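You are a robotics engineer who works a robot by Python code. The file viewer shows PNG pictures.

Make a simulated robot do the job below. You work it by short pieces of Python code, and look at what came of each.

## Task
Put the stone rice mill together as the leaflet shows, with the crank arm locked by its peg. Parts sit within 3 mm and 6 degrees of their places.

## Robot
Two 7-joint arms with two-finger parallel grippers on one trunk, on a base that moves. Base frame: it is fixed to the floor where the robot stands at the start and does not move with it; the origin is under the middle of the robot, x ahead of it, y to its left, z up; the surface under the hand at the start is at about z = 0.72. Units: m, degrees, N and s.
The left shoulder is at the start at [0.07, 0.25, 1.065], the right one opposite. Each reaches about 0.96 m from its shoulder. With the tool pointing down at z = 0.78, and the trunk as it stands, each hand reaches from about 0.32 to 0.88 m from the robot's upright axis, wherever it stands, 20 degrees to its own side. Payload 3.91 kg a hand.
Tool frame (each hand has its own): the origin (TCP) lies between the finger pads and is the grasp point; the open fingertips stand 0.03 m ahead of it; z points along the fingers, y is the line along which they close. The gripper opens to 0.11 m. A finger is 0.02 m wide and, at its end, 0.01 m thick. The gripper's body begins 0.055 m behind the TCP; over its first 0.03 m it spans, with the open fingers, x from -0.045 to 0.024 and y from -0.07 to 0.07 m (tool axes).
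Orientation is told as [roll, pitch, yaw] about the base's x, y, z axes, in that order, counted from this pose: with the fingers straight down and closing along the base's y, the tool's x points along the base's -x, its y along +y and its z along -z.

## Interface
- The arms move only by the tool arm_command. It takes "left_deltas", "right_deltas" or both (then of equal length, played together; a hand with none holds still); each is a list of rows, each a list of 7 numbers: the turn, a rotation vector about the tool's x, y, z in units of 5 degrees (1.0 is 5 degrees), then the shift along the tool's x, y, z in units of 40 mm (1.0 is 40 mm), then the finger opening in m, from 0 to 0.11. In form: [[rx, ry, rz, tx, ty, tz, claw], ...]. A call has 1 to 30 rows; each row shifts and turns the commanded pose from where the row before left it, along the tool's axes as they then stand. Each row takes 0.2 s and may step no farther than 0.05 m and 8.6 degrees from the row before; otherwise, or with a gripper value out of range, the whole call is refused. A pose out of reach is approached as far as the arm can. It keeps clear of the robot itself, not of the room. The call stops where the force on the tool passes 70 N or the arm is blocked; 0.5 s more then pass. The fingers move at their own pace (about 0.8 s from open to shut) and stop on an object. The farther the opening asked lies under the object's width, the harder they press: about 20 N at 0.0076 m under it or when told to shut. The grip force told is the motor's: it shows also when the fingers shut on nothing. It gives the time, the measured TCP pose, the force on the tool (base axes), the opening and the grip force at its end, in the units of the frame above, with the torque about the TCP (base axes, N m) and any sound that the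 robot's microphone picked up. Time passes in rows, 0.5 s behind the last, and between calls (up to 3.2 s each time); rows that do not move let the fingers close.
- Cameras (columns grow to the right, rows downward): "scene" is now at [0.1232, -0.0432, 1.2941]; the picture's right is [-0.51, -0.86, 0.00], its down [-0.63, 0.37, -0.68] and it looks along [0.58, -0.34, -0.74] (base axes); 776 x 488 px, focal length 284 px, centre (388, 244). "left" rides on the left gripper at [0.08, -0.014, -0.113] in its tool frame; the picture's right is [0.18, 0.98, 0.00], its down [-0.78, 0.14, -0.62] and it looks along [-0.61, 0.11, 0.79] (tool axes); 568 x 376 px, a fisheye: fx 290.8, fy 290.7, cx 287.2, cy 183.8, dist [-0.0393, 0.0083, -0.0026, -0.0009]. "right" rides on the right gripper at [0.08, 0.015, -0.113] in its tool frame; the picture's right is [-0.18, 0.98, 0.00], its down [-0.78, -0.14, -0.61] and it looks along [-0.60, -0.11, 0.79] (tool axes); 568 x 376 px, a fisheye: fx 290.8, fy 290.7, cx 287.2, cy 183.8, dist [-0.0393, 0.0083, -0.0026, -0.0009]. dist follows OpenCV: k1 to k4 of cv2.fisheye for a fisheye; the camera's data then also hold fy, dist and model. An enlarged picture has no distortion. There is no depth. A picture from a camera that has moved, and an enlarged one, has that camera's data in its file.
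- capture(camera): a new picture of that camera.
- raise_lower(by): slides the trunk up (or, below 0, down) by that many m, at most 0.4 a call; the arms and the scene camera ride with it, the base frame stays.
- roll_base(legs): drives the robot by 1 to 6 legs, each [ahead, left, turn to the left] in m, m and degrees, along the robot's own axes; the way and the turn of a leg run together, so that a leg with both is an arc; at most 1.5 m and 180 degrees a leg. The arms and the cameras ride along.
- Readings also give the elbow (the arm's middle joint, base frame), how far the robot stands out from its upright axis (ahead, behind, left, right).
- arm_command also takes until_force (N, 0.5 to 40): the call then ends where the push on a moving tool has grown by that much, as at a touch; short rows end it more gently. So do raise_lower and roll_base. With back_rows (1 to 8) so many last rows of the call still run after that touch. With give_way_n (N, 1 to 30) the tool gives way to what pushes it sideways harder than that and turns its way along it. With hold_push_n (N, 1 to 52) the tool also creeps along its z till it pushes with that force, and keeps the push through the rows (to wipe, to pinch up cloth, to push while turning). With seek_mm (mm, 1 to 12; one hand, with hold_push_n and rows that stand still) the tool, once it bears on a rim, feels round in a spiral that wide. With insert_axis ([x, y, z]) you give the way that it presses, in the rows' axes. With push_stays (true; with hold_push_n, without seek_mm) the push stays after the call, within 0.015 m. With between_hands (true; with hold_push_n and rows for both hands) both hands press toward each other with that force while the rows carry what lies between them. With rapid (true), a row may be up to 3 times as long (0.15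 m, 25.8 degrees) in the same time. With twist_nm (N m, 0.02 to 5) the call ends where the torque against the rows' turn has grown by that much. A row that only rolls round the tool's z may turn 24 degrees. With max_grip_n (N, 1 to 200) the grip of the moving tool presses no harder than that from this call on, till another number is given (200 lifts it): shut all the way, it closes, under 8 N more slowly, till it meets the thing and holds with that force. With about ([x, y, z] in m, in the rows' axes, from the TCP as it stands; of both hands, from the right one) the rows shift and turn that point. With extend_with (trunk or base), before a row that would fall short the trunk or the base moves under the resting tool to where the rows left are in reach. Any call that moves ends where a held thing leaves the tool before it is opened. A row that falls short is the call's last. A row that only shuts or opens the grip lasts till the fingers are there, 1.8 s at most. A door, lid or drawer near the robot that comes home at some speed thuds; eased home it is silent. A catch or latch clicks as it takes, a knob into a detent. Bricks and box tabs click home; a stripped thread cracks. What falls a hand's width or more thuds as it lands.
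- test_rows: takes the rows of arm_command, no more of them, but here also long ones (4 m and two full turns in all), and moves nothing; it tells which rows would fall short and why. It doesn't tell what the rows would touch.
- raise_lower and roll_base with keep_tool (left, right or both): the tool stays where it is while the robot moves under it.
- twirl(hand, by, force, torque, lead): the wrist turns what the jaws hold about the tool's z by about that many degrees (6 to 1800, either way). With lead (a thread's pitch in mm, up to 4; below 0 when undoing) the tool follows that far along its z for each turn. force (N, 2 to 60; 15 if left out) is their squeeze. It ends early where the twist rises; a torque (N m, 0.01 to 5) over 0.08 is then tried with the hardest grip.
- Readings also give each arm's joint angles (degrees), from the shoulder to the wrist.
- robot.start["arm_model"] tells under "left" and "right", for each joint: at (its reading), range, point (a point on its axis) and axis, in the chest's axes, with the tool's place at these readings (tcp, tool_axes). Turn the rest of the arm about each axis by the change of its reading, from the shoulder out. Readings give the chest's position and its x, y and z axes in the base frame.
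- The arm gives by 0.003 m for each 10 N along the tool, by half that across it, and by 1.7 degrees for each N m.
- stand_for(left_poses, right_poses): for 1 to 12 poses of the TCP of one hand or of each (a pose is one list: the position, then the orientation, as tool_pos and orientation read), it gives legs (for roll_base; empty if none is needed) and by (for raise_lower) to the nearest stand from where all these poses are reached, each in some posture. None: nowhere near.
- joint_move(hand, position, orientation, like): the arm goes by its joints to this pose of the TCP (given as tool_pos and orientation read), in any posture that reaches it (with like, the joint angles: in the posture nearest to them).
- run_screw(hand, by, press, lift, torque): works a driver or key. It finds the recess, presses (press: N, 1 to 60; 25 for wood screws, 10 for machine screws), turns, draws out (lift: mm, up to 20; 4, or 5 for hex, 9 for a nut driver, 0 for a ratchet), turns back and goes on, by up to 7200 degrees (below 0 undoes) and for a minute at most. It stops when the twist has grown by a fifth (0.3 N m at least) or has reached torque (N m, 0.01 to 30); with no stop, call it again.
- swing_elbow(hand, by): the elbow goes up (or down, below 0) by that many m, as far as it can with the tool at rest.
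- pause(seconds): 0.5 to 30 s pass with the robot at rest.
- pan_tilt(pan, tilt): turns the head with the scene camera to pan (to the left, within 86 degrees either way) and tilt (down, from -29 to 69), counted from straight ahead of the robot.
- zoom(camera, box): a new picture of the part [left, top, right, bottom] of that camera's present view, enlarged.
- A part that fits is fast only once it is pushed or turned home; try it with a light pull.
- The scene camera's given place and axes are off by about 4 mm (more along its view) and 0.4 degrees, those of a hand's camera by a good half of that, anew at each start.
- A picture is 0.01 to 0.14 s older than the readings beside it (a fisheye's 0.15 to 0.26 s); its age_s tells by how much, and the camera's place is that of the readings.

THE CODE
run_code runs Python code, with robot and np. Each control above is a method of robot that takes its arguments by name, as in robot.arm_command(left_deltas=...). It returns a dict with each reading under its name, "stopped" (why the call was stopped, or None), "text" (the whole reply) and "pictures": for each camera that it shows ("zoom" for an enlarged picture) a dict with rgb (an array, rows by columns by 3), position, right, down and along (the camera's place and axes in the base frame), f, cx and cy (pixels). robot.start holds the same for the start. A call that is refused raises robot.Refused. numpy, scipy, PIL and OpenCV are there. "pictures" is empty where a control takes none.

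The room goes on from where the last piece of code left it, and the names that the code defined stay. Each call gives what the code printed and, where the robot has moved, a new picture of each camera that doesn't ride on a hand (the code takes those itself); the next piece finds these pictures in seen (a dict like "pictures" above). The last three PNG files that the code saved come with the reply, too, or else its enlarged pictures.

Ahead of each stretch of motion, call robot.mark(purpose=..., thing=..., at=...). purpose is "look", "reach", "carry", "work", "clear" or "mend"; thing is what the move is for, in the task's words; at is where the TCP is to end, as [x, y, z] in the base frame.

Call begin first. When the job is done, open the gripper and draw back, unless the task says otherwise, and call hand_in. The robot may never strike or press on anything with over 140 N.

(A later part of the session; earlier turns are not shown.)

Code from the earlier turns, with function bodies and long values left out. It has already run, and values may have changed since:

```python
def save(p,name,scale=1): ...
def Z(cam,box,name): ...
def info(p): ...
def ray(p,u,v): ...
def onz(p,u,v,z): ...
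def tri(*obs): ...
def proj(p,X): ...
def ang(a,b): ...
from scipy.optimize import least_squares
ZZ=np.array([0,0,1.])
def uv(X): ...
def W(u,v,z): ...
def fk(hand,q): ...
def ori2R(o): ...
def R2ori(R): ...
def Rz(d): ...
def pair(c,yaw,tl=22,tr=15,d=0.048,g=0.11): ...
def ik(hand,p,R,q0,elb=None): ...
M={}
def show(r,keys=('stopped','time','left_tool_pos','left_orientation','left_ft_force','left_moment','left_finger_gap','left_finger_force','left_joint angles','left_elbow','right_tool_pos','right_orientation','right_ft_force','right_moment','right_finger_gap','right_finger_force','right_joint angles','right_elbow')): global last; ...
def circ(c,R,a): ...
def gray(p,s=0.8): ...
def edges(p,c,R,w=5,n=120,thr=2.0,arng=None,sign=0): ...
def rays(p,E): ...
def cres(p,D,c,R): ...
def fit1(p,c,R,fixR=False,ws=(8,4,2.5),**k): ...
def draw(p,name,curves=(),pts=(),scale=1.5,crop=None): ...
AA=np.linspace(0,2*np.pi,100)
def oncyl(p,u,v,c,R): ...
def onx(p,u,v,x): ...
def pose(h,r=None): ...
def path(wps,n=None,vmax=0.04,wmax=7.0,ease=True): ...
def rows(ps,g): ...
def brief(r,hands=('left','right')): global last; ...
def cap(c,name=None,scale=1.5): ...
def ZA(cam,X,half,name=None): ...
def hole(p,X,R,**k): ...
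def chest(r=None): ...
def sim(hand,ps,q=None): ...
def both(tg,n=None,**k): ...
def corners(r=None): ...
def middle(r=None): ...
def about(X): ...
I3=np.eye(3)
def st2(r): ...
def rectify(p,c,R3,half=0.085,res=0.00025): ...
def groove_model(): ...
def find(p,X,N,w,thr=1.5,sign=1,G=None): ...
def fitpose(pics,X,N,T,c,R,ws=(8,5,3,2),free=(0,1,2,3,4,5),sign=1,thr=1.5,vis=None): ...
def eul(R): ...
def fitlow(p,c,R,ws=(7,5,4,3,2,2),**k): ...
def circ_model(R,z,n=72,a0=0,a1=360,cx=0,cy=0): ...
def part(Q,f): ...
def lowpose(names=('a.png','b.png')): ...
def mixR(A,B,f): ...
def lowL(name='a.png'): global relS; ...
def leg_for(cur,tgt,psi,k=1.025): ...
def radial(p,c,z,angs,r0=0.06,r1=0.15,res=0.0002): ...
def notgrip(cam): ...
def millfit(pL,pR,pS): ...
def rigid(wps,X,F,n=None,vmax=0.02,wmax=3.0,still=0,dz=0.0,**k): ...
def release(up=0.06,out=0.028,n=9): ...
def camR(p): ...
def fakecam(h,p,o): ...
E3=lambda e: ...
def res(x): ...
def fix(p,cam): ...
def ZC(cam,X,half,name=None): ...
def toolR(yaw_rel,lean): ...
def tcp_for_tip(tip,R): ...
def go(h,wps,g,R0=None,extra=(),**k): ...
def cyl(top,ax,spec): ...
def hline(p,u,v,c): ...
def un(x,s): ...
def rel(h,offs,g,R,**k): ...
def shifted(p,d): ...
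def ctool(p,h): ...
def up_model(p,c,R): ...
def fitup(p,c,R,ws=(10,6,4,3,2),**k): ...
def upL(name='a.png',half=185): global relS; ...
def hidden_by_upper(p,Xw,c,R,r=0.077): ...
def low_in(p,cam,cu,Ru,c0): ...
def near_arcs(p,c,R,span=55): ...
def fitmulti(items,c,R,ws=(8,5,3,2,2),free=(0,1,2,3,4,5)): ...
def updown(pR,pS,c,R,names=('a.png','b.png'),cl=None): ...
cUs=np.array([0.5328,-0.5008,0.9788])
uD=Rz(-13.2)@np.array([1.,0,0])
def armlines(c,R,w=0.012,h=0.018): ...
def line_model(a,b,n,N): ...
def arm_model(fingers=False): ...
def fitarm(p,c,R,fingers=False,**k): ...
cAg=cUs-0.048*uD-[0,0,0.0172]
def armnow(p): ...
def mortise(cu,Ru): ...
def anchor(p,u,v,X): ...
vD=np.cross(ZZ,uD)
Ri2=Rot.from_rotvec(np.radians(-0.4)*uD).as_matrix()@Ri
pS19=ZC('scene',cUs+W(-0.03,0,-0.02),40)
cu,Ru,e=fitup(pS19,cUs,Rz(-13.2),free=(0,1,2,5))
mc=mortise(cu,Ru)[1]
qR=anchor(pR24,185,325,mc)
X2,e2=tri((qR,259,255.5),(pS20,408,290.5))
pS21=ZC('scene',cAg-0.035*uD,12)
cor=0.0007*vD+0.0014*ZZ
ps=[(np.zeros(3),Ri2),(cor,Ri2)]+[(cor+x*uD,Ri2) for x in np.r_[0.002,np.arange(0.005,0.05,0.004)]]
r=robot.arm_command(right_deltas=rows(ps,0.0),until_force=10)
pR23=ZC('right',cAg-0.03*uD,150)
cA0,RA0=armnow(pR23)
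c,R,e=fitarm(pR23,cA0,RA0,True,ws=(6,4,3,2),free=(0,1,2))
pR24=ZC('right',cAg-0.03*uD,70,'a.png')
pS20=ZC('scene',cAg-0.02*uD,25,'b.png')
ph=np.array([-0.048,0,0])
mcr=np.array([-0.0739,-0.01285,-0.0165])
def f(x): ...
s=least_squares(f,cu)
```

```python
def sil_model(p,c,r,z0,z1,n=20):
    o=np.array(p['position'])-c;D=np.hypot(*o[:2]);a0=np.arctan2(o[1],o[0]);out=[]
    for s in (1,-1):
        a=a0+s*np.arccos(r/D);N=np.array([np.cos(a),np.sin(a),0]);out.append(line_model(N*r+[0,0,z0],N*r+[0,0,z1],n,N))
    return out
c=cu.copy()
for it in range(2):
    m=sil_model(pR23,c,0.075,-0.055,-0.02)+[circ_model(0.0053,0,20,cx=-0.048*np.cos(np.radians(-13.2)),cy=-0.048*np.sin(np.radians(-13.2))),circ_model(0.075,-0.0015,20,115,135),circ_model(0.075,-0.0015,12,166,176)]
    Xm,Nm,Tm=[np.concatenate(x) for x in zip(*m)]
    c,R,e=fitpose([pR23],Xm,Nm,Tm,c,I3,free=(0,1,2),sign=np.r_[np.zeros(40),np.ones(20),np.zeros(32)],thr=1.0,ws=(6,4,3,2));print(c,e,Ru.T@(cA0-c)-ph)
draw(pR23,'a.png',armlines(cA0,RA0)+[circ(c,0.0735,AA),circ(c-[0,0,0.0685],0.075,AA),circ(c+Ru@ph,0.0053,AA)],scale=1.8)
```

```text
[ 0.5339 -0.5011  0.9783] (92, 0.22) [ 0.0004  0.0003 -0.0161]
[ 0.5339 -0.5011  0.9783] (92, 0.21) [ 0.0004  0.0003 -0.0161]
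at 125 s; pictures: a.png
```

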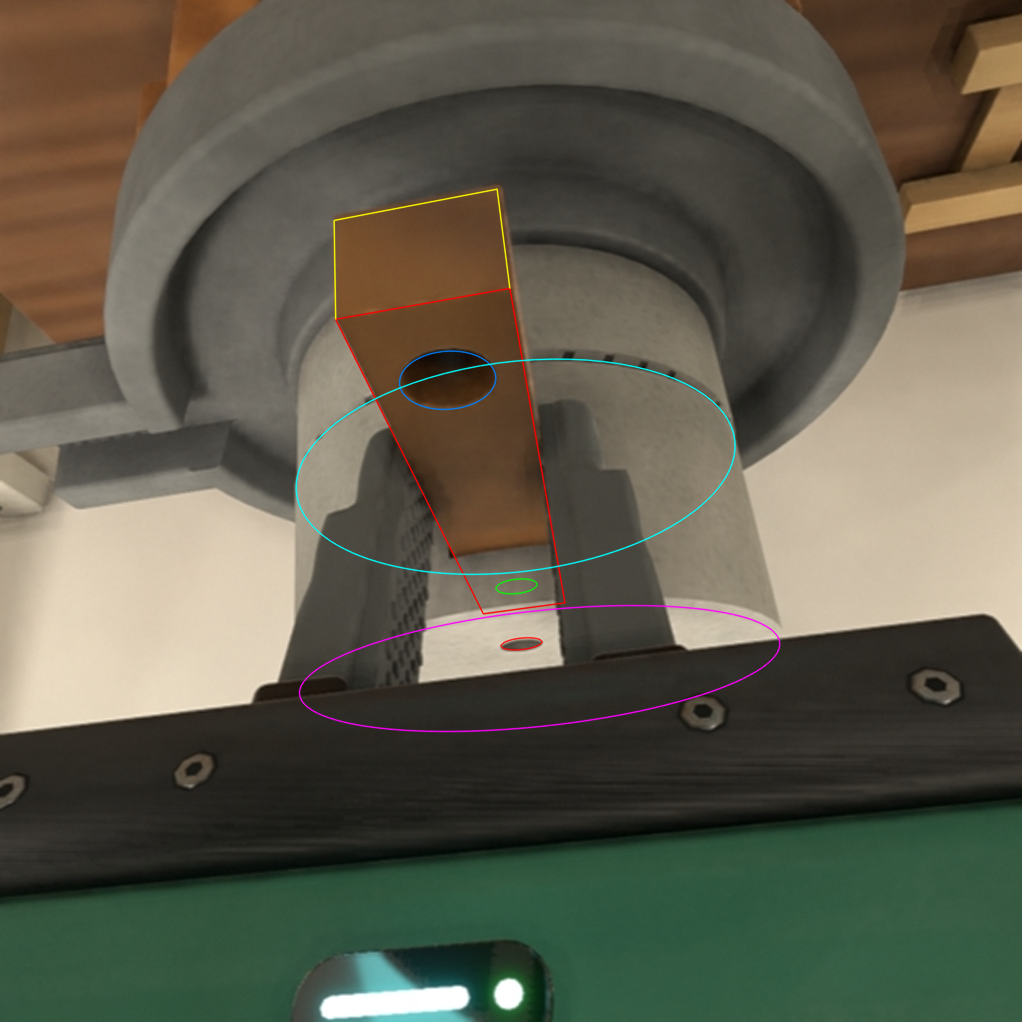

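```python
Rg=toolR(20,15);tipG=M['peg']-[0,0,0.0105];Pg=tcp_for_tip(tipG,Rg);hov=Pg+[0,0,0.055]
pr=pose('right')[0]+0.002*uD
b=[(pr,Ri2),(pr-0.001*uD,Ri2),(pr-0.002*uD,Ri2)]+path([(pr-0.002*uD,Ri2),(pr+W(-0.018,0,0.036),Ri2),(W(0.42,-0.345,1.01),mixR(Ri2,Rg,0.5)),(hov+W(-0.006,-0.003,0.07),Rg),(hov,Rg)],vmax=0.033)[1:]
print(np.array([uv(x[0]) for x in b]))
g=np.interp(np.arange(len(b)-1),[0,1,6,10],[0.034,0.04,0.044,0.036]);rw=rows(b,g);t=robot.test_rows(right_deltas=rw)['text'];print(t)
print(sim('right',b+[(Pg,Rg)])[-1])
if t.startswith('every'):
    robot.mark(purpose='clear',thing='crank arm',at=b[5][0].tolist())
    r=robot.arm_command(right_deltas=rw[:5])
    robot.mark(purpose='reach',thing='peg',at=Pg.tolist())
    if r['stopped'] is None: r=robot.arm_command(right_deltas=rw[5:])
    brief(r,['right']);print(pose('right')[0]-hov)
    pR25=ZC('right',M['peg']-[0,0,0.01],70);draw(pR25,'a.png',[circ(M['peg'],0.0075,AA),circ(M['peg']-[0,0,0.012],0.009,AA),circ(M['peg']-[0,0,0.032],0.005,AA)])
    pS22=ZC('scene',cAg-0.04*uD,30,'b.png')
```

```text
[[ 0.5184 -0.3682  0.9797]
 [ 0.5174 -0.3681  0.9797]
 [ 0.5164 -0.3681  0.9797]
 [ 0.5142 -0.3684  0.9895]
 [ 0.5077 -0.3685  1.0086]
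 [ 0.4811 -0.365   1.0152]
 [ 0.452  -0.3572  1.0136]
 [ 0.4237 -0.347   1.0108]
 [ 0.4049 -0.3345  0.9931]
 [ 0.3946 -0.3259  0.966 ]
 [ 0.3882 -0.3199  0.9371]
 [ 0.3865 -0.3174  0.9071]
 [ 0.3879 -0.3161  0.8769]
 [ 0.3905 -0.3153  0.857 ]
 [ 0.3925 -0.3148  0.8471]]
every row is in reach
(array([  7.3114,   4.3374, -69.3998,  86.9007,  -2.4152, -74.9053,
        47.0335]), array([ 0.1893, -0.6635,  1.0253]), np.float64(0.20048903517277233))
stopped: None t 129.7 {"right joints allow a turn about the tool's z of": [80.0, -290.0]}
right uv [ 0.3941 -0.3144  0.8437] xyz [0.3147, -0.3939, 0.8437] ori [0.0, -15.6, 7.0] F [-0.1, -0.2, -1.0] M [0.02, -0.02, -0.01] gap 0.036 0.0 
   q [7.8, 5.0, -69.2, 95.5, -2.3, -82.7, 46.7] elb [ 0.1897 -0.6683  1.0244]
[ 0.0017  0.     -0.0034]
at 130 s; pictures: scene, a.png, b.png
```

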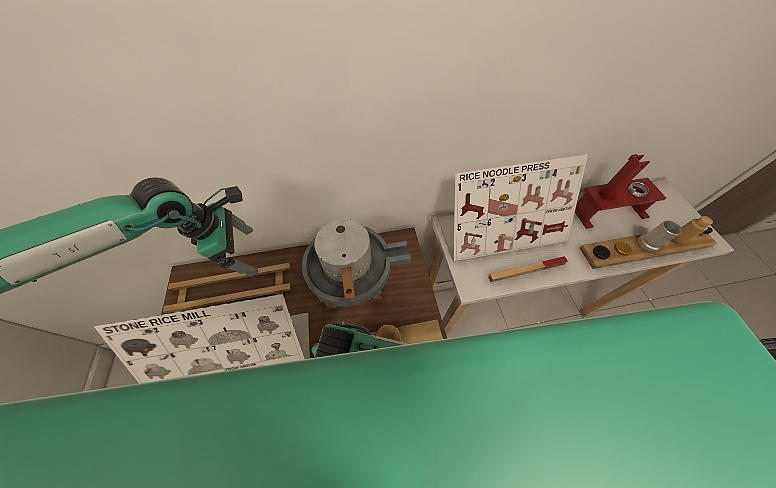

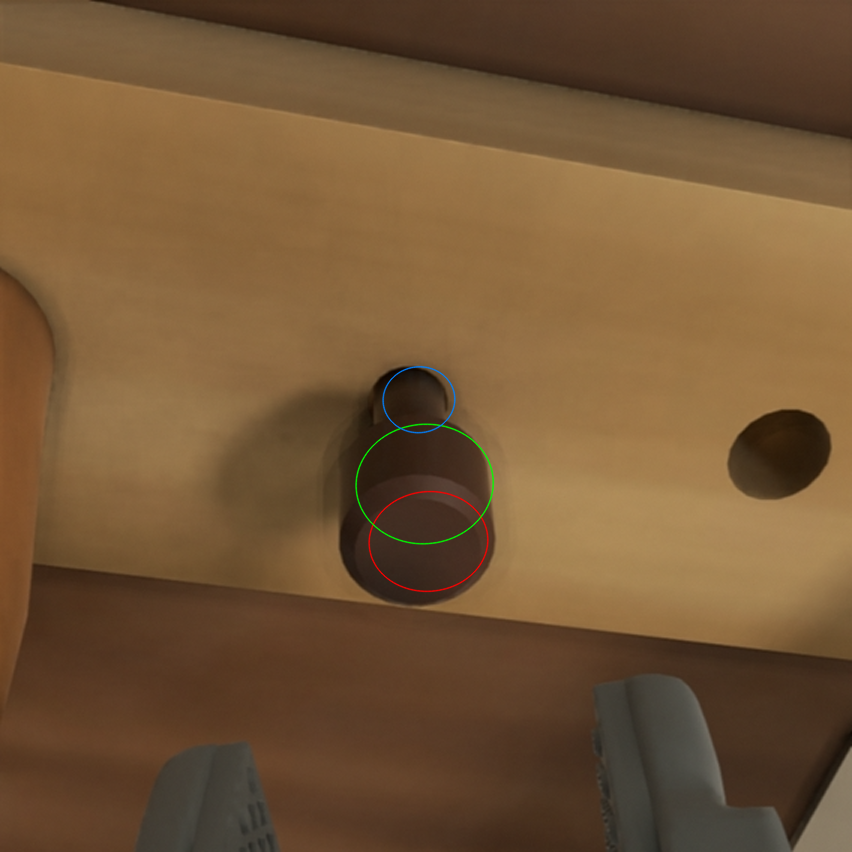

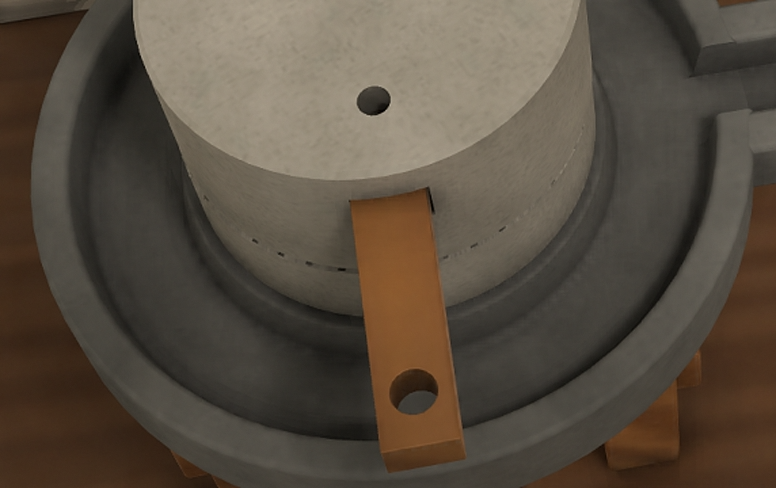

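```python
pS19=ZC('scene',cUs+W(-0.05,0,-0.02),45);cu,Ru,e=fitup(pS19,cUs,Rz(-13.2),free=(0,1,2,5));print('S upper',cu,eul(Ru),e)
for z in (-0.018,-0.0205): print(z,Ru.T@(hole(pS22,onz(pS22,413.5,391.5,cu[2]+z),0.0075)[0]-cu))
print('mouth',[Ru.T@(onz(pS22,*px,cu[2]-0.0178)-cu) for px in [(353,205),(427,194)]])
pegT=onz(pR25,un(418,1.5),un(546,1.5),0.7736);base=onz(pR25,un(410,1.5),un(401,1.5),0.7418);print(pegT,base)
tipG=pegT-[0,0,0.0115]+0.0004*Rg[:,1];mv=tcp_for_tip(tipG,Rg)-ctool(pR25,'right');print(mv)
ps=path([(np.zeros(3),pose('right')[1]),(mv,Rg)],vmax=0.017)
r=robot.arm_command(right_deltas=rows(ps,np.linspace(0.036,0.032,len(ps)-1)));brief(r,['right'])
p=ZC('right',pegT-[0,0,0.01],55,'a.png')
```

```text
S upper [ 0.5335 -0.5007  0.9779] [  0.     0.   -13.23] (213, 0.27)
-0.018 [-0.1429  0.0003 -0.018 ]
-0.0205 [-0.1418  0.0005 -0.0205]
mouth [array([-0.0751,  0.0118, -0.0178]), array([-0.0757, -0.0123, -0.0178])]
[ 0.3211 -0.3942  0.7736] [ 0.3207 -0.3941  0.7418]
[-0.0014  0.0006 -0.0517]
stopped: None t 131.4 {"right joints allow a turn about the tool's z of": [80.0, -290.0]}
right uv [ 0.3909 -0.3136  0.7927] xyz [0.3117, -0.3924, 0.7927] ori [-0.2, -14.9, 7.4] F [-0.7, -0.3, -0.1] M [-0.02, -0.02, -0.04] gap 0.0321 0.1 
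   q [7.8, 4.4, -70.1, 87.1, -2.3, -75.4, 47.4] elb [ 0.1873 -0.6671  1.024 ]
at 131 s; pictures: scene, a.png
```

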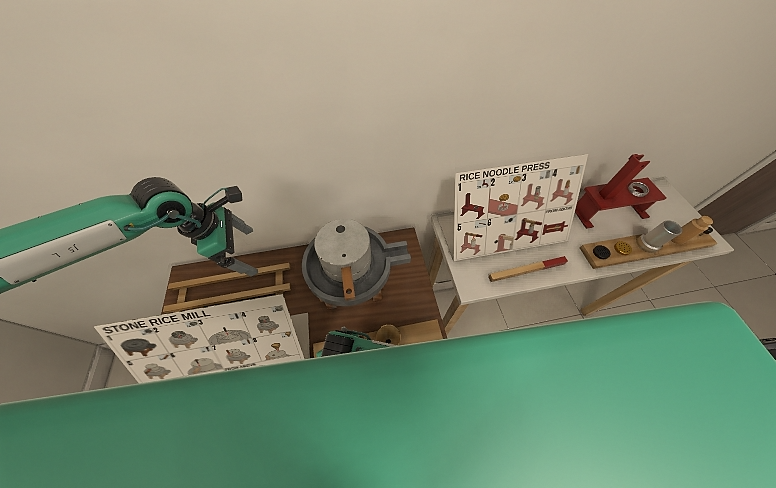

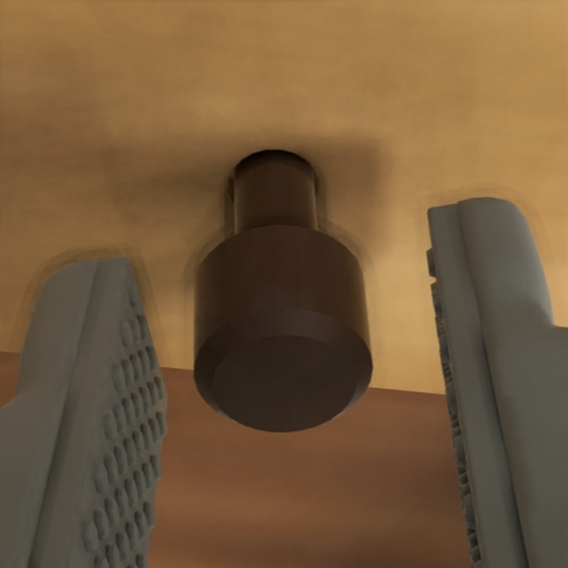

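```python
Rr=pose('right')[1];pc=ctool(p,'right')
top=onz(p,285,383,0.7736);bs=onz(p,273,186,0.7418);print(Rr.T@(top-pc),Rr.T@(bs-pc),top-bs)
ey=float((Rr.T@((top+bs)/2-pc))[1]+0.0002);print(ey)
r=robot.arm_command(right_deltas=[[0,0,0,0,ey/0.04,0,0.026],[0,0,0,0,0,0,0.0],[0,0,0,0,0,0,0.0]]);brief(r,['right'])
pegRel=Rr.T@(top-pc)-[0,ey,0]
pH=cUs+Rz(-13.2)@[-0.048,0,0];Rq=toolR(48,15);tg=pH+[0,0,0.052+0.010]-Rq@pegRel
robot.mark(purpose='carry',thing='peg',at=(tg-[0,0,0.05]).tolist())
if 0.014<r['right_finger_gap']<0.022:
    r=rel('right',[[0,0,z] for z in (0.004,0.012,0.023,0.036)],0.0,Rg);brief(r,['right'])
    pR26=ZC('right',pegT+[0,0,0.015],55,'a.png')
```

```text
[-0.0037 -0.0008  0.0195] [ 0.0055 -0.0008  0.05  ] [0.001  0.0003 0.0318]
-0.0006268465179083661
stopped: None t 132.6 {'left_mean force': [-0.02, 0.1, -0.06], 'right_mean force': [0.17, -0.13, 0.38], "right joints allow a turn about the tool's z of": [80.0, -290.0]}
right uv [ 0.3924 -0.3154  0.7942] xyz [0.3128, -0.3945, 0.7942] ori [-0.2, -14.6, 7.4] F [0.0, -0.1, 0.1] M [0.0, 0.0, 0.01] gap 0.0187 19.6 
   q [7.8, 4.4, -70.0, 87.3, -2.2, -75.8, 47.3] elb [ 0.1873 -0.6671  1.024 ]
stopped: None t 133.8 {"right joints allow a turn about the tool's z of": [80.0, -290.0]}
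right uv [ 0.3955 -0.3126  0.8282] xyz [0.3164, -0.3924, 0.8282] ori [-0.2, -14.6, 7.5] F [0.2, -0.2, -0.2] M [-0.01, -0.01, 0.01] gap 0.0187 20.1 
   q [8.0, 4.5, -69.4, 92.7, -1.7, -81.1, 46.3] elb [ 0.1935 -0.6658  1.0244]
at 134 s; pictures: scene, a.png
```

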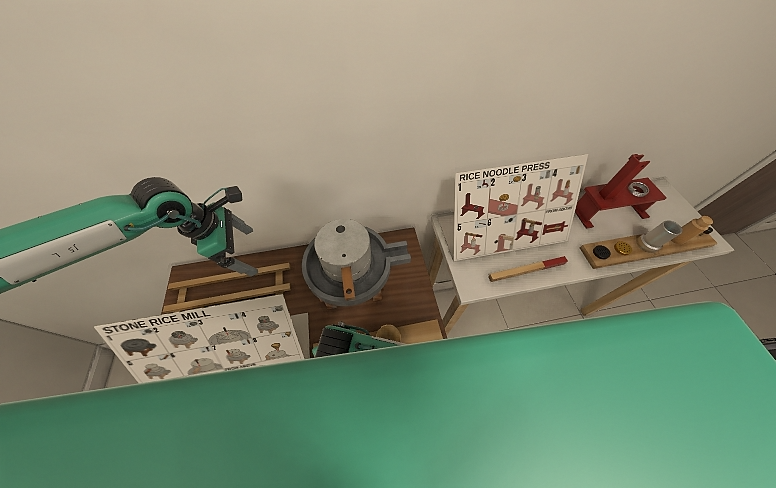

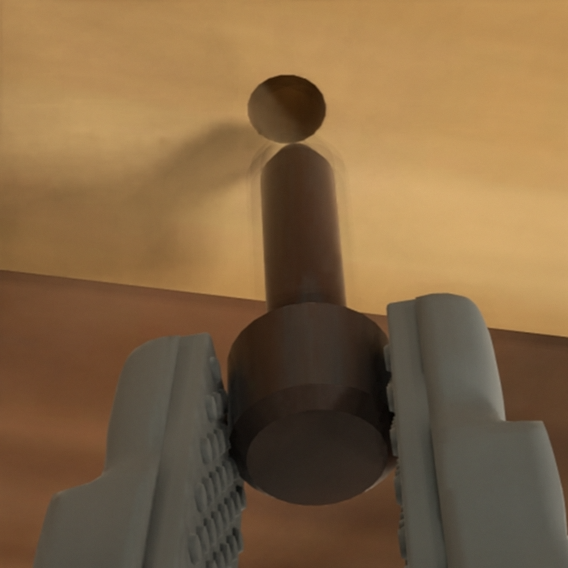

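```python
Rg2=pose('right')[1];Rq=Rz(28)@Rg
r=go('right',[(W(0.392,-0.316,0.96),mixR(Rg,Rq,0.1)),(W(0.45,-0.34,1.062),mixR(Rg,Rq,0.6)),(tg+W(-0.025,0.004,0.01),Rq),(tg,Rq)],0.0,R0=Rg,vmax=0.035);brief(r,['right']);print(pose('right')[0]-tg)
pR27=ZC('right',pH+[0,0,0.025],55,'a.png');pS23=ZC('scene',pH+[0,0,0.012],14,'b.png');pR28=ZC('right',cUs,150,'c.png');pS24=ZC('scene',cUs,40)
```

```text
stopped: None t 137.1 {"right joints allow a turn about the tool's z of": [80.0, -220.0]}
right uv [ 0.5783 -0.3796  1.0594] xyz [0.4798, -0.4983, 1.0594] ori [0.2, -15.0, 35.1] F [0.0, 0.2, 0.3] M [-0.01, 0.0, -0.01] gap 0.0187 19.8 
   q [32.3, 6.7, -51.0, 104.7, 30.0, -102.6, 9.1] elb [ 0.3525 -0.6939  1.0897]
[ 0.0008 -0.0037  0.0007]
at 137 s; pictures: scene, a.png, b.png, c.png
```

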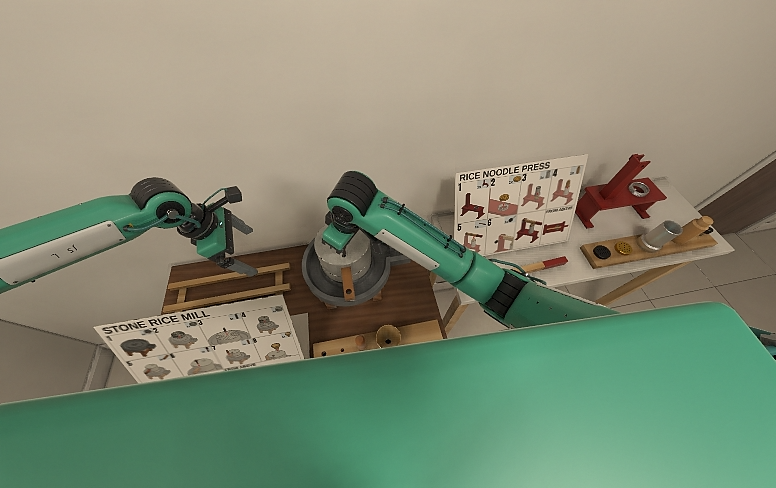

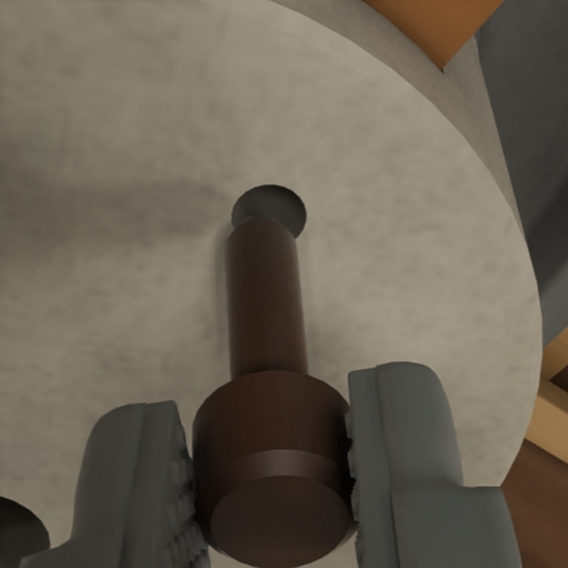

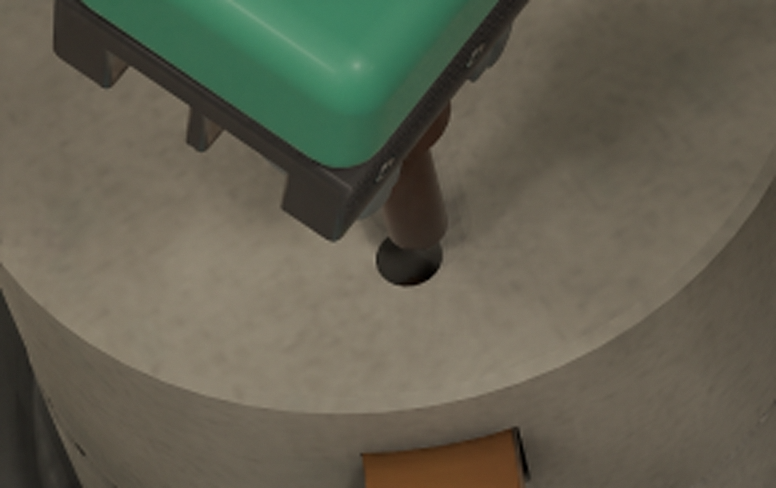

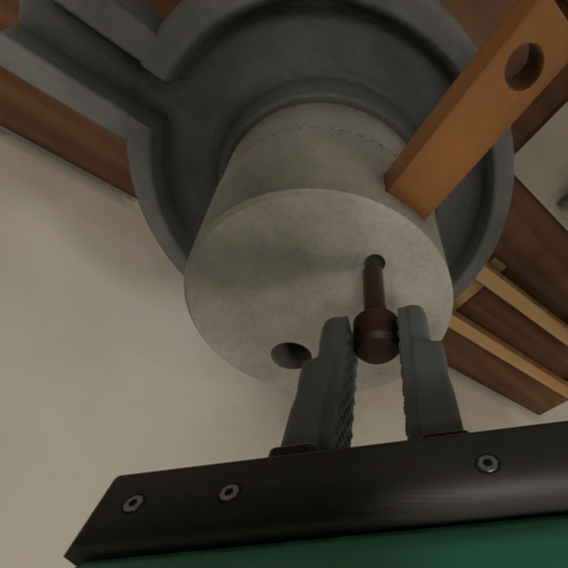

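```python
hR=onz(pR27,269,215,0.9788);hS=onz(pS23,409,260,0.9788)
def axis_off(pR,hR,lr,pS,hS,ls):
    A=[];b=[]
    for p,h,(a1,a2) in ((pR,hR,lr),(pS,hS,ls)):
        n1,d1=hline(p,*a1,h);n2,d2=hline(p,*a2,h);A.append((n1+n2)/2);b.append((d1+d2)/2);print(' dia',round(abs(d1-d2),4),'off',round(b[-1],4),A[-1])
    return np.linalg.solve(np.array(A),b)
off=axis_off(pR27,hR,((225.5,260),(299,256)),pS23,hS,((385,222),(446,214)));print('low',off)
o2=hline(pR27,230.5,370,hR)[1],hline(pR27,307.5,366,hR)[1];print('upper shaft, hand view',np.mean(o2))
o,d=ray(pR27,277,521);t=((hR[:2]+off-o[:2])@d[:2])/(d[:2]@d[:2]);topm=o+t*d;print('top',topm-hR)
spec=[(0,0.0078),(0.002,0.0097),(0.013,0.0097),(0.048,0.0048),(0.052,0.003)]
draw(pR27,'a.png',cyl(topm,ZZ,spec)+[circ(hR,0.0053,AA)],scale=1.6)
draw(pS23,'b.png',cyl(topm+hS-hR,ZZ,spec)+[circ(hS,0.0053,AA)],scale=1.5)
```

```text
dia 0.0104 off -0.0014 [-0.467   0.8832]
 dia 0.0098 off -0.0028 [0.1241 0.9922]
low [-0.0019 -0.0025]
upper shaft, hand view -0.0014364091889895235
top [-0.0017 -0.0028  0.0623]
at 137 s; pictures: a.png, b.png
```

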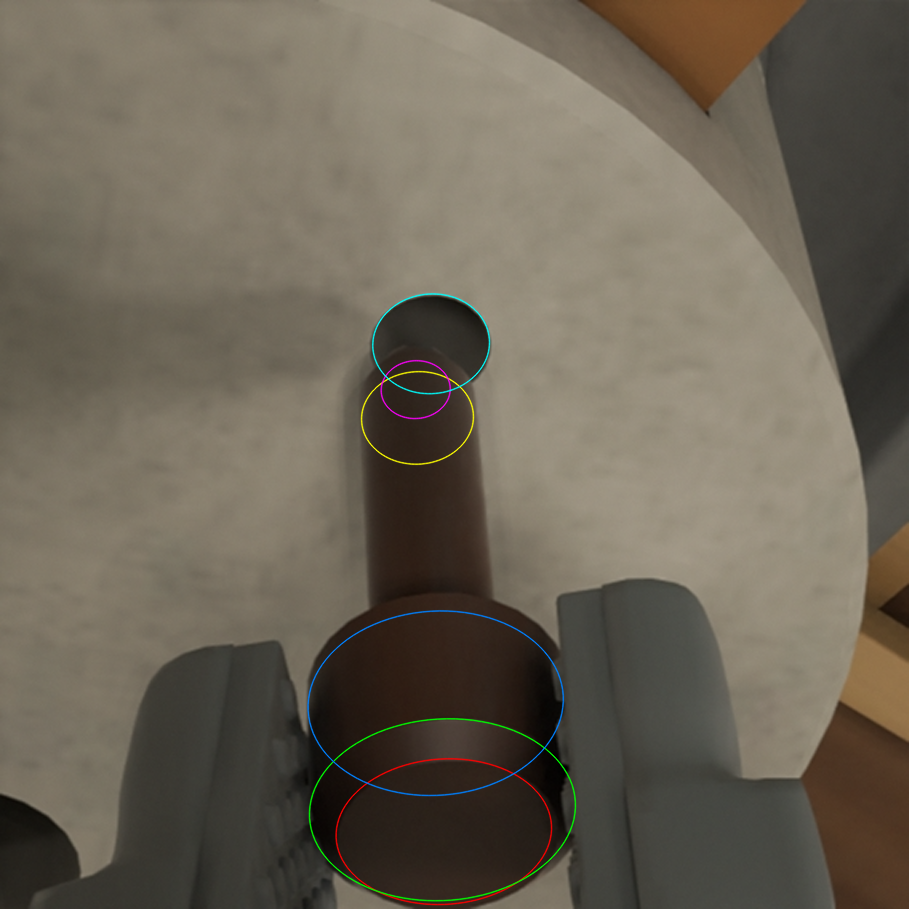

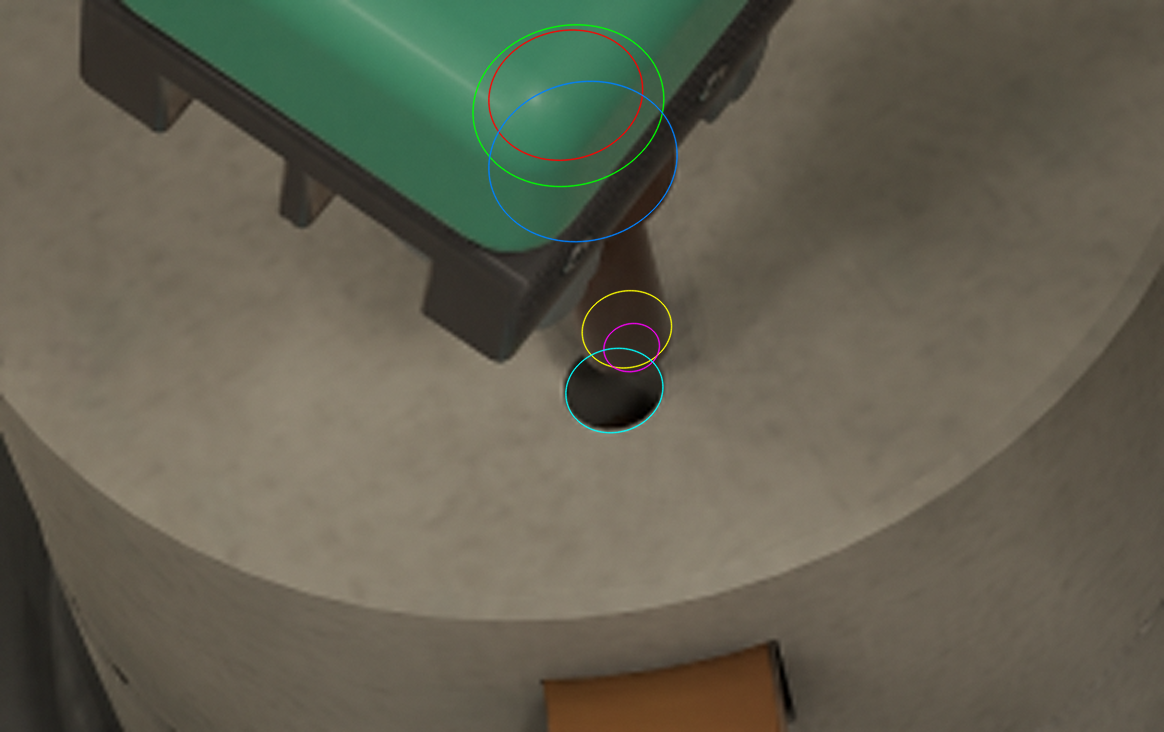

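```python
cor=np.array([0.0018,0.0025,0])
offs=[cor*0.6-[0,0,0.002],cor-[0,0,0.004]]+[cor-[0,0,z] for z in np.arange(0.006,0.053,0.0035)]
h0=topm[2]-hR[2];zc0=pR27['position'][2];z0=last['right_tool_pos'][2]
r=rel('right',offs,0.0,Rq,until_force=8);brief(r,['right']);print('sank',z0-r['right_tool_pos'][2])
pR27=ZC('right',pH+[0,0,0.01],55,'a.png');print('cam sank',zc0-pR27['position'][2]);pS23=ZC('scene',pH+[0,0,0.0],20,'b.png')
```

```text
stopped: stopped in row 16 (right hand): the force on the tool changed by as much as was asked; the commanded pose now lies on the row's line, as far along as the tool got t 141.0 {"right joints allow a turn about the tool's z of": [80.0, -230.0], 'stopped in row 16 (right hand)': "the force on the tool changed by as much as was asked; the commanded pose now lies on the row's line, as far along as the tool got"}
right uv [ 0.577  -0.3751  1.0135] xyz [0.4796, -0.4936, 1.0135] ori [0.2, -15.1, 35.1] F [-0.1, -0.9, 0.1] M [-0.02, -0.04, 0.01] gap 0.0187 20.1 
   q [29.7, 7.4, -52.9, 100.8, 27.7, -96.4, 7.7] elb [ 0.3382 -0.6991  1.0795]
sank 0.04589999999999983
cam sank 0.046902084316387205
at 141 s; pictures: scene, a.png, b.png
```

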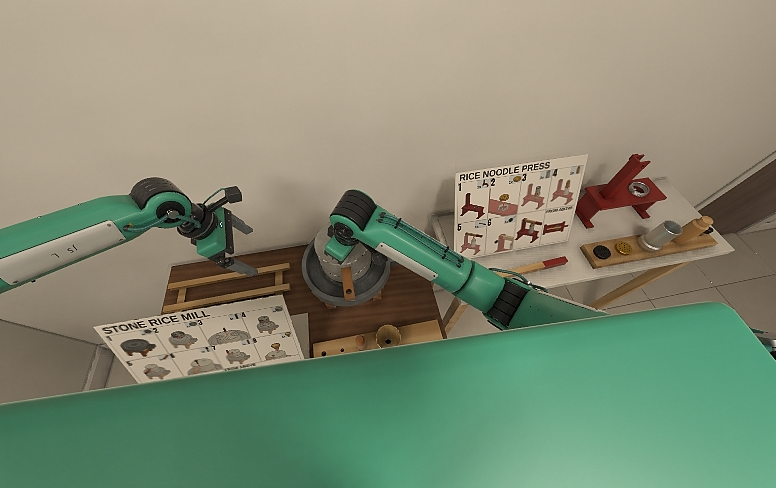

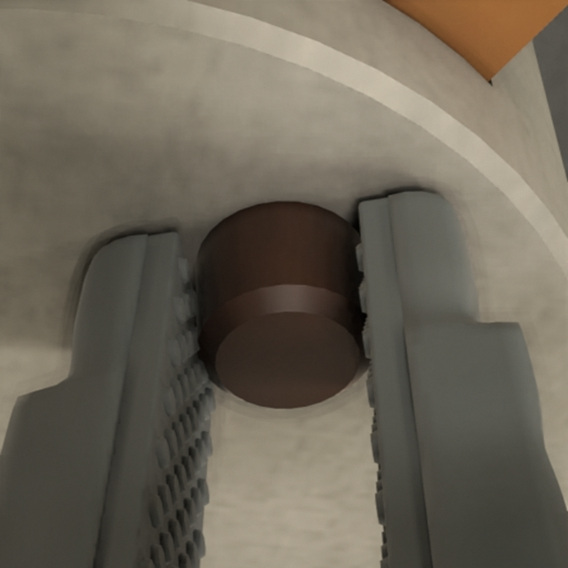

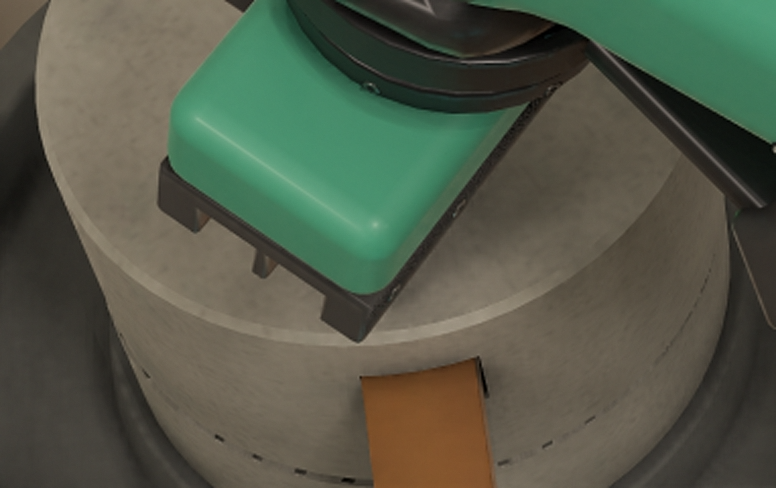

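```python
Rh=toolR(30,15);tipH=M['handle']-[0,0,0.032];Ph=tcp_for_tip(tipH,Rh);hov=Ph+[0,0,0.055]
pr=pose('right')[0]
b=[(pr,Rq)]*3+path([(pr,Rq),(pr+W(-0.006,0,0.033),Rq),(W(0.45,-0.377,1.04),mixR(Rq,Rh,0.6)),(hov+W(-0.004,0,0.085),Rh),(hov,Rh)],vmax=0.033)[1:]
print(np.array([uv(x[0]) for x in b]))
g=np.interp(np.arange(len(b)-1),[0,1,5,9],[0.027,0.031,0.036,0.046]);rw=rows(b,g);t=robot.test_rows(right_deltas=rw)['text'];print(t)
if t.startswith('every'):
    robot.mark(purpose='clear',thing='peg',at=b[4][0].tolist())
    r=robot.arm_command(right_deltas=rw[:4])
    robot.mark(purpose='reach',thing='handle',at=Ph.tolist())
    if r['stopped'] is None: r=robot.arm_command(right_deltas=rw[4:])
    brief(r,['right']);print(pose('right')[0]-hov)
    pR29=ZC('right',M['handle']-[0,0,0.035],95);draw(pR29,'a.png',[circ(M['handle'],0.009,AA),circ(M['handle']-[0,0,0.02],0.014,AA),circ(M['handle']-[0,0,0.085],0.011,AA)])
    pS22=ZC('scene',cAg-0.04*uD,28,'b.png');pS19=ZC('scene',cUs+W(-0.05,0,-0.02),45)
```

```text
[[ 0.577  -0.3751  1.0135]
 [ 0.577  -0.3751  1.0135]
 [ 0.577  -0.3751  1.0135]
 [ 0.5766 -0.3751  1.0239]
 [ 0.5728 -0.3751  1.0443]
 [ 0.5428 -0.3756  1.0458]
 [ 0.5116 -0.3762  1.0445]
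 [ 0.4804 -0.3768  1.0428]
 [ 0.4493 -0.377   1.0399]
 [ 0.4225 -0.3766  1.0245]
 [ 0.4025 -0.3762  1.0007]
 [ 0.3899 -0.3759  0.9723]
 [ 0.3891 -0.3759  0.9411]
 [ 0.3901 -0.3759  0.9099]
 [ 0.3918 -0.3759  0.8892]
 [ 0.393  -0.3759  0.8788]]
every row is in reach
stopped: None t 145.2 {"right joints allow a turn about the tool's z of": [110.0, -290.0]}
right uv [ 0.3916 -0.3771  0.8793] xyz [0.2983, -0.4545, 0.8793] ori [0.2, -14.7, 17.3] F [-0.4, 0.5, 0.7] M [-0.02, 0.01, 0.01] gap 0.0458 0.0 
   q [7.2, 14.1, -65.9, 108.3, 4.3, -85.7, 34.0] elb [ 0.1826 -0.7332  1.0302]
[-0.0016 -0.0009  0.0005]
at 145 s; pictures: scene, a.png, b.png
```

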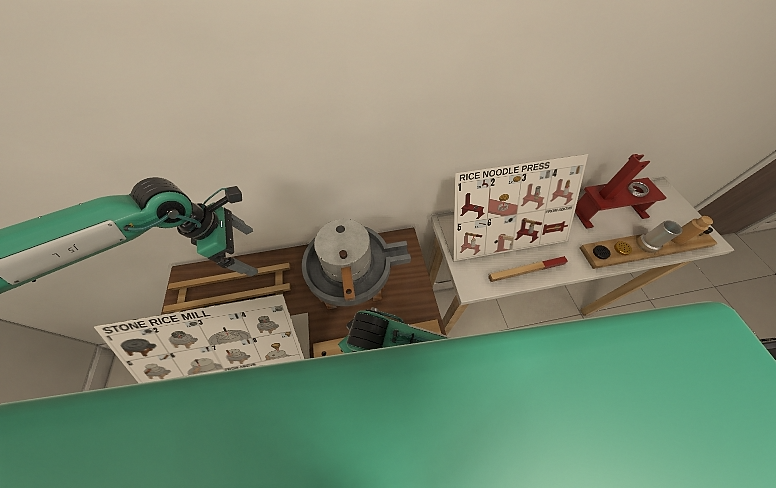

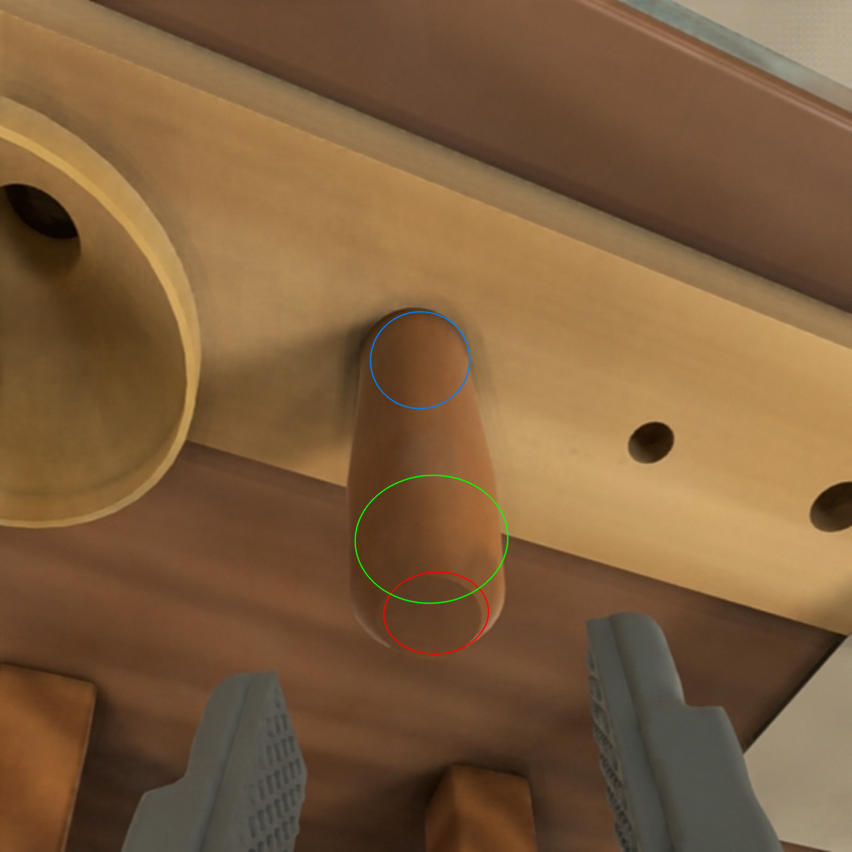

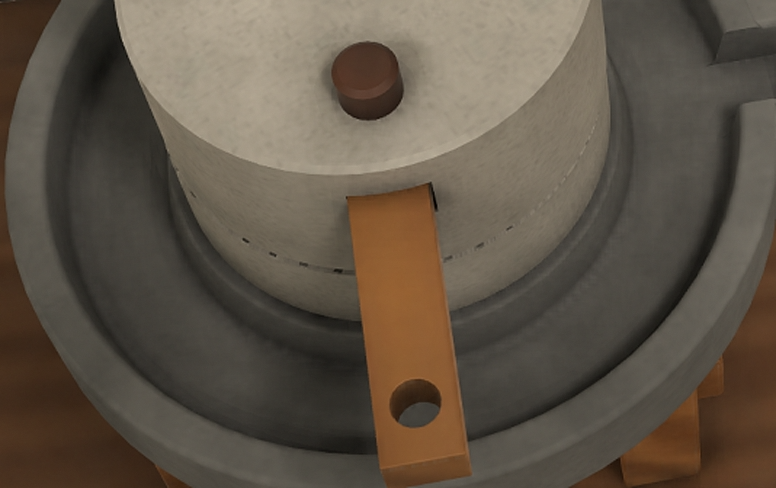

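```python
cu,Ru,e=fitup(pS19,cUs,Rz(-13.2),free=(0,1,2,5));print('S upper',cu,eul(Ru),e)
pHs=cu+Ru@[-0.048,0,0];print('peg head lower edge',oncyl(pS22,373,120,pHs,0.0098)-pHs)
o,d=ray(pS22,364.5,66);t=((pHs[:2]-o[:2])@d[:2])/(d[:2]@d[:2]);print('peg top',o+t*d-pHs)
print('outer hole',Ru.T@(hole(pS22,onz(pS22,415,403,cu[2]-0.019),0.0075)[0]-cu))
hT=onz(pR29,un(431,1.5),un(616,1.5),0.8268);hB=onz(pR29,un(415,1.5),un(361,1.5),0.7418);print(hT,hB)
tipH=(0.6*hT+0.4*hB);tipH[2]=0.8268-0.042;tipH+=0.0003*Rh[:,1];mv=tcp_for_tip(tipH,Rh)-ctool(pR29,'right');print(mv)
ps=path([(np.zeros(3),pose('right')[1]),(mv,Rh)],vmax=0.018)
r=robot.arm_command(right_deltas=rows(ps,np.linspace(0.046,0.04,len(ps)-1)));brief(r,['right'])
p=ZC('right',hT-[0,0,0.04],85,'a.png')
```

```text
S upper [ 0.5335 -0.5007  0.9777] [  0.     0.   -13.23] (184, 0.23)
peg head lower edge [-0.0093  0.0029 -0.0011]
peg top [0.     0.0001 0.0146]
outer hole [-0.1428  0.0003 -0.019 ]
[ 0.3079 -0.452   0.8268] [ 0.3074 -0.4523  0.7418]
[ 0.0031  0.0005 -0.0658]
stopped: None t 146.8 {"right joints allow a turn about the tool's z of": [110.0, -280.0]}
right uv [ 0.3952 -0.3746  0.8129] xyz [0.3024, -0.4528, 0.8129] ori [0.2, -15.1, 17.3] F [0.0, 0.2, 0.6] M [0.03, -0.03, 0.05] gap 0.041 0.1 
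   q [6.2, 13.2, -66.2, 97.7, 2.8, -75.3, 33.7] elb [ 0.1755 -0.7252  1.0274]
at 147 s; pictures: scene, a.png
```

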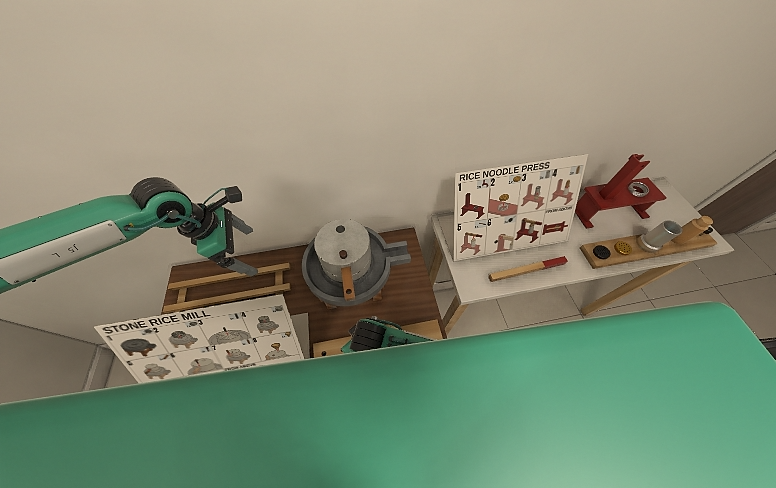

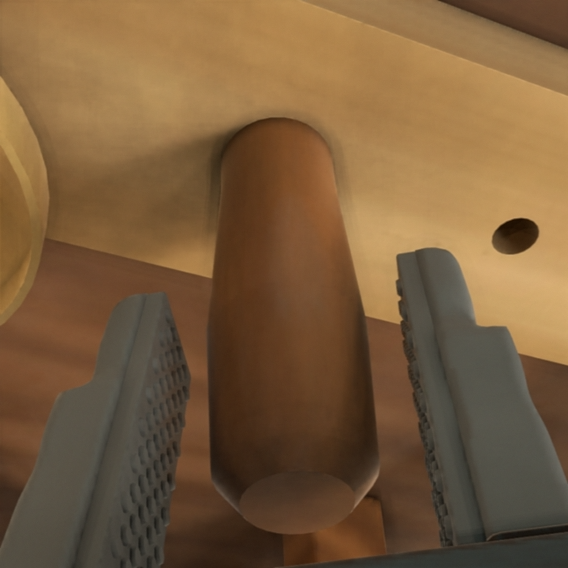

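```python
Rr=pose('right')[1];pc=ctool(p,'right')
top=onz(p,297,503,0.8268);bs=onz(p,277,170,0.7418);print(Rr.T@(top-pc),Rr.T@(bs-pc),top-bs)
ey=float((Rr.T@((top+bs)/2-pc))[1]+0.0002);print(ey)
r=robot.arm_command(right_deltas=[[0,0,0,0,ey/0.04,0,0.034],[0,0,0,0,0,0,0.0],[0,0,0,0,0,0,0.0]]);brief(r,['right'])
hRel=Rr.T@(bs-pc)-[0,ey,0]
oH=cUs+Rz(-13.2)@[-0.1428,0.0003,-0.019];Rk=Rz(18)@Rh;tg=oH+[0,0,0.02+0.010]-Rk@hRel
robot.mark(purpose='carry',thing='handle',at=(tg-[0,0,0.03]).tolist())
if 0.02<r['right_finger_gap']<0.032:
    r=rel('right',[[0,0,z] for z in (0.004,0.012,0.023,0.036)],0.0,Rh);brief(r,['right'])
    pR30=ZC('right',hB+[0,0,0.04],75,'a.png')
```

```text
[-0.0106 -0.0002 -0.0103] [ 0.0125 -0.0002  0.0715] [0.001  0.0001 0.085 ]
-1.09369191906501e-06
stopped: None t 147.9 {'left_mean force': [0.18, -0.19, 0.01], 'right_mean force': [-0.03, 0.04, 0.46], "right joints allow a turn about the tool's z of": [110.0, -280.0]}
right uv [ 0.3953 -0.3747  0.8131] xyz [0.3025, -0.453, 0.8131] ori [-0.2, -15.3, 17.4] F [-0.5, 0.3, 1.6] M [-0.03, -0.03, -0.02] gap 0.0271 19.6 
   q [6.2, 13.2, -66.3, 97.8, 2.2, -75.3, 33.8] elb [ 0.1755 -0.7252  1.0274]
stopped: None t 149.1 {"right joints allow a turn about the tool's z of": [110.0, -280.0]}
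right uv [ 0.3948 -0.3747  0.8511] xyz [0.302, -0.4529, 0.8511] ori [-0.2, -15.3, 17.4] F [0.0, 0.8, -0.6] M [0.02, 0.02, 0.02] gap 0.0271 20.2 
   q [7.1, 13.7, -66.3, 103.6, 3.2, -81.0, 34.1] elb [ 0.1835 -0.729   1.0323]
at 149 s; pictures: scene, a.png
```

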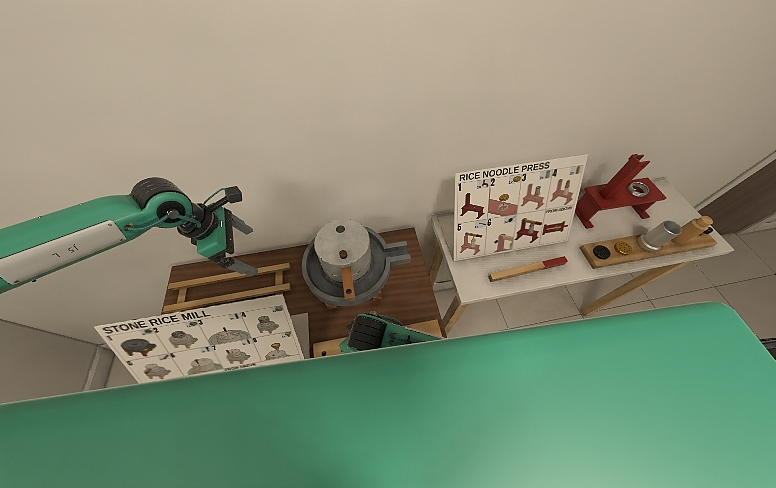

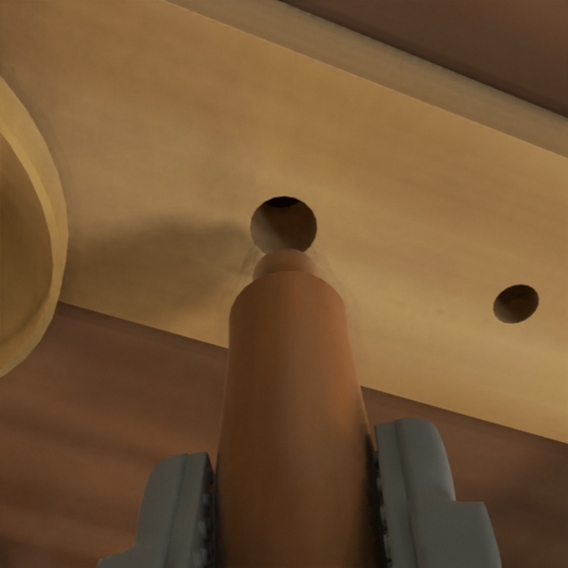

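```python
print(uv(tg))
r=go('right',[(W(0.388,-0.376,0.99),mixR(Rh,Rk,0.15)),(W(0.425,-0.377,tg[2]+0.006),mixR(Rh,Rk,0.75)),(tg,Rk)],0.0,R0=Rh,vmax=0.033);brief(r,['right']);print(pose('right')[0]-tg)
pR31=ZC('right',oH+[0,0,0.02],45,'a.png');pS25=ZC('scene',oH+[0,0,0.015],14,'b.png');pR32=ZC('right',oH+[0,0,0.05],130,'c.png')
```

```text
[ 0.4832 -0.3736  1.0621]
stopped: None t 151.7 {"right joints allow a turn about the tool's z of": [80.0, -270.0]}
right uv [ 0.4825 -0.3754  1.0622] xyz [0.3873, -0.473, 1.0622] ori [0.1, -15.1, 35.1] F [0.0, 0.0, -1.2] M [0.02, -0.01, 0.04] gap 0.0271 20.6 
   q [24.5, 8.1, -55.4, 118.3, 24.7, -108.1, 15.5] elb [ 0.3028 -0.7046  1.06  ]
[-0.0011 -0.0016  0.0001]
at 152 s; pictures: scene, a.png, b.png, c.png
```

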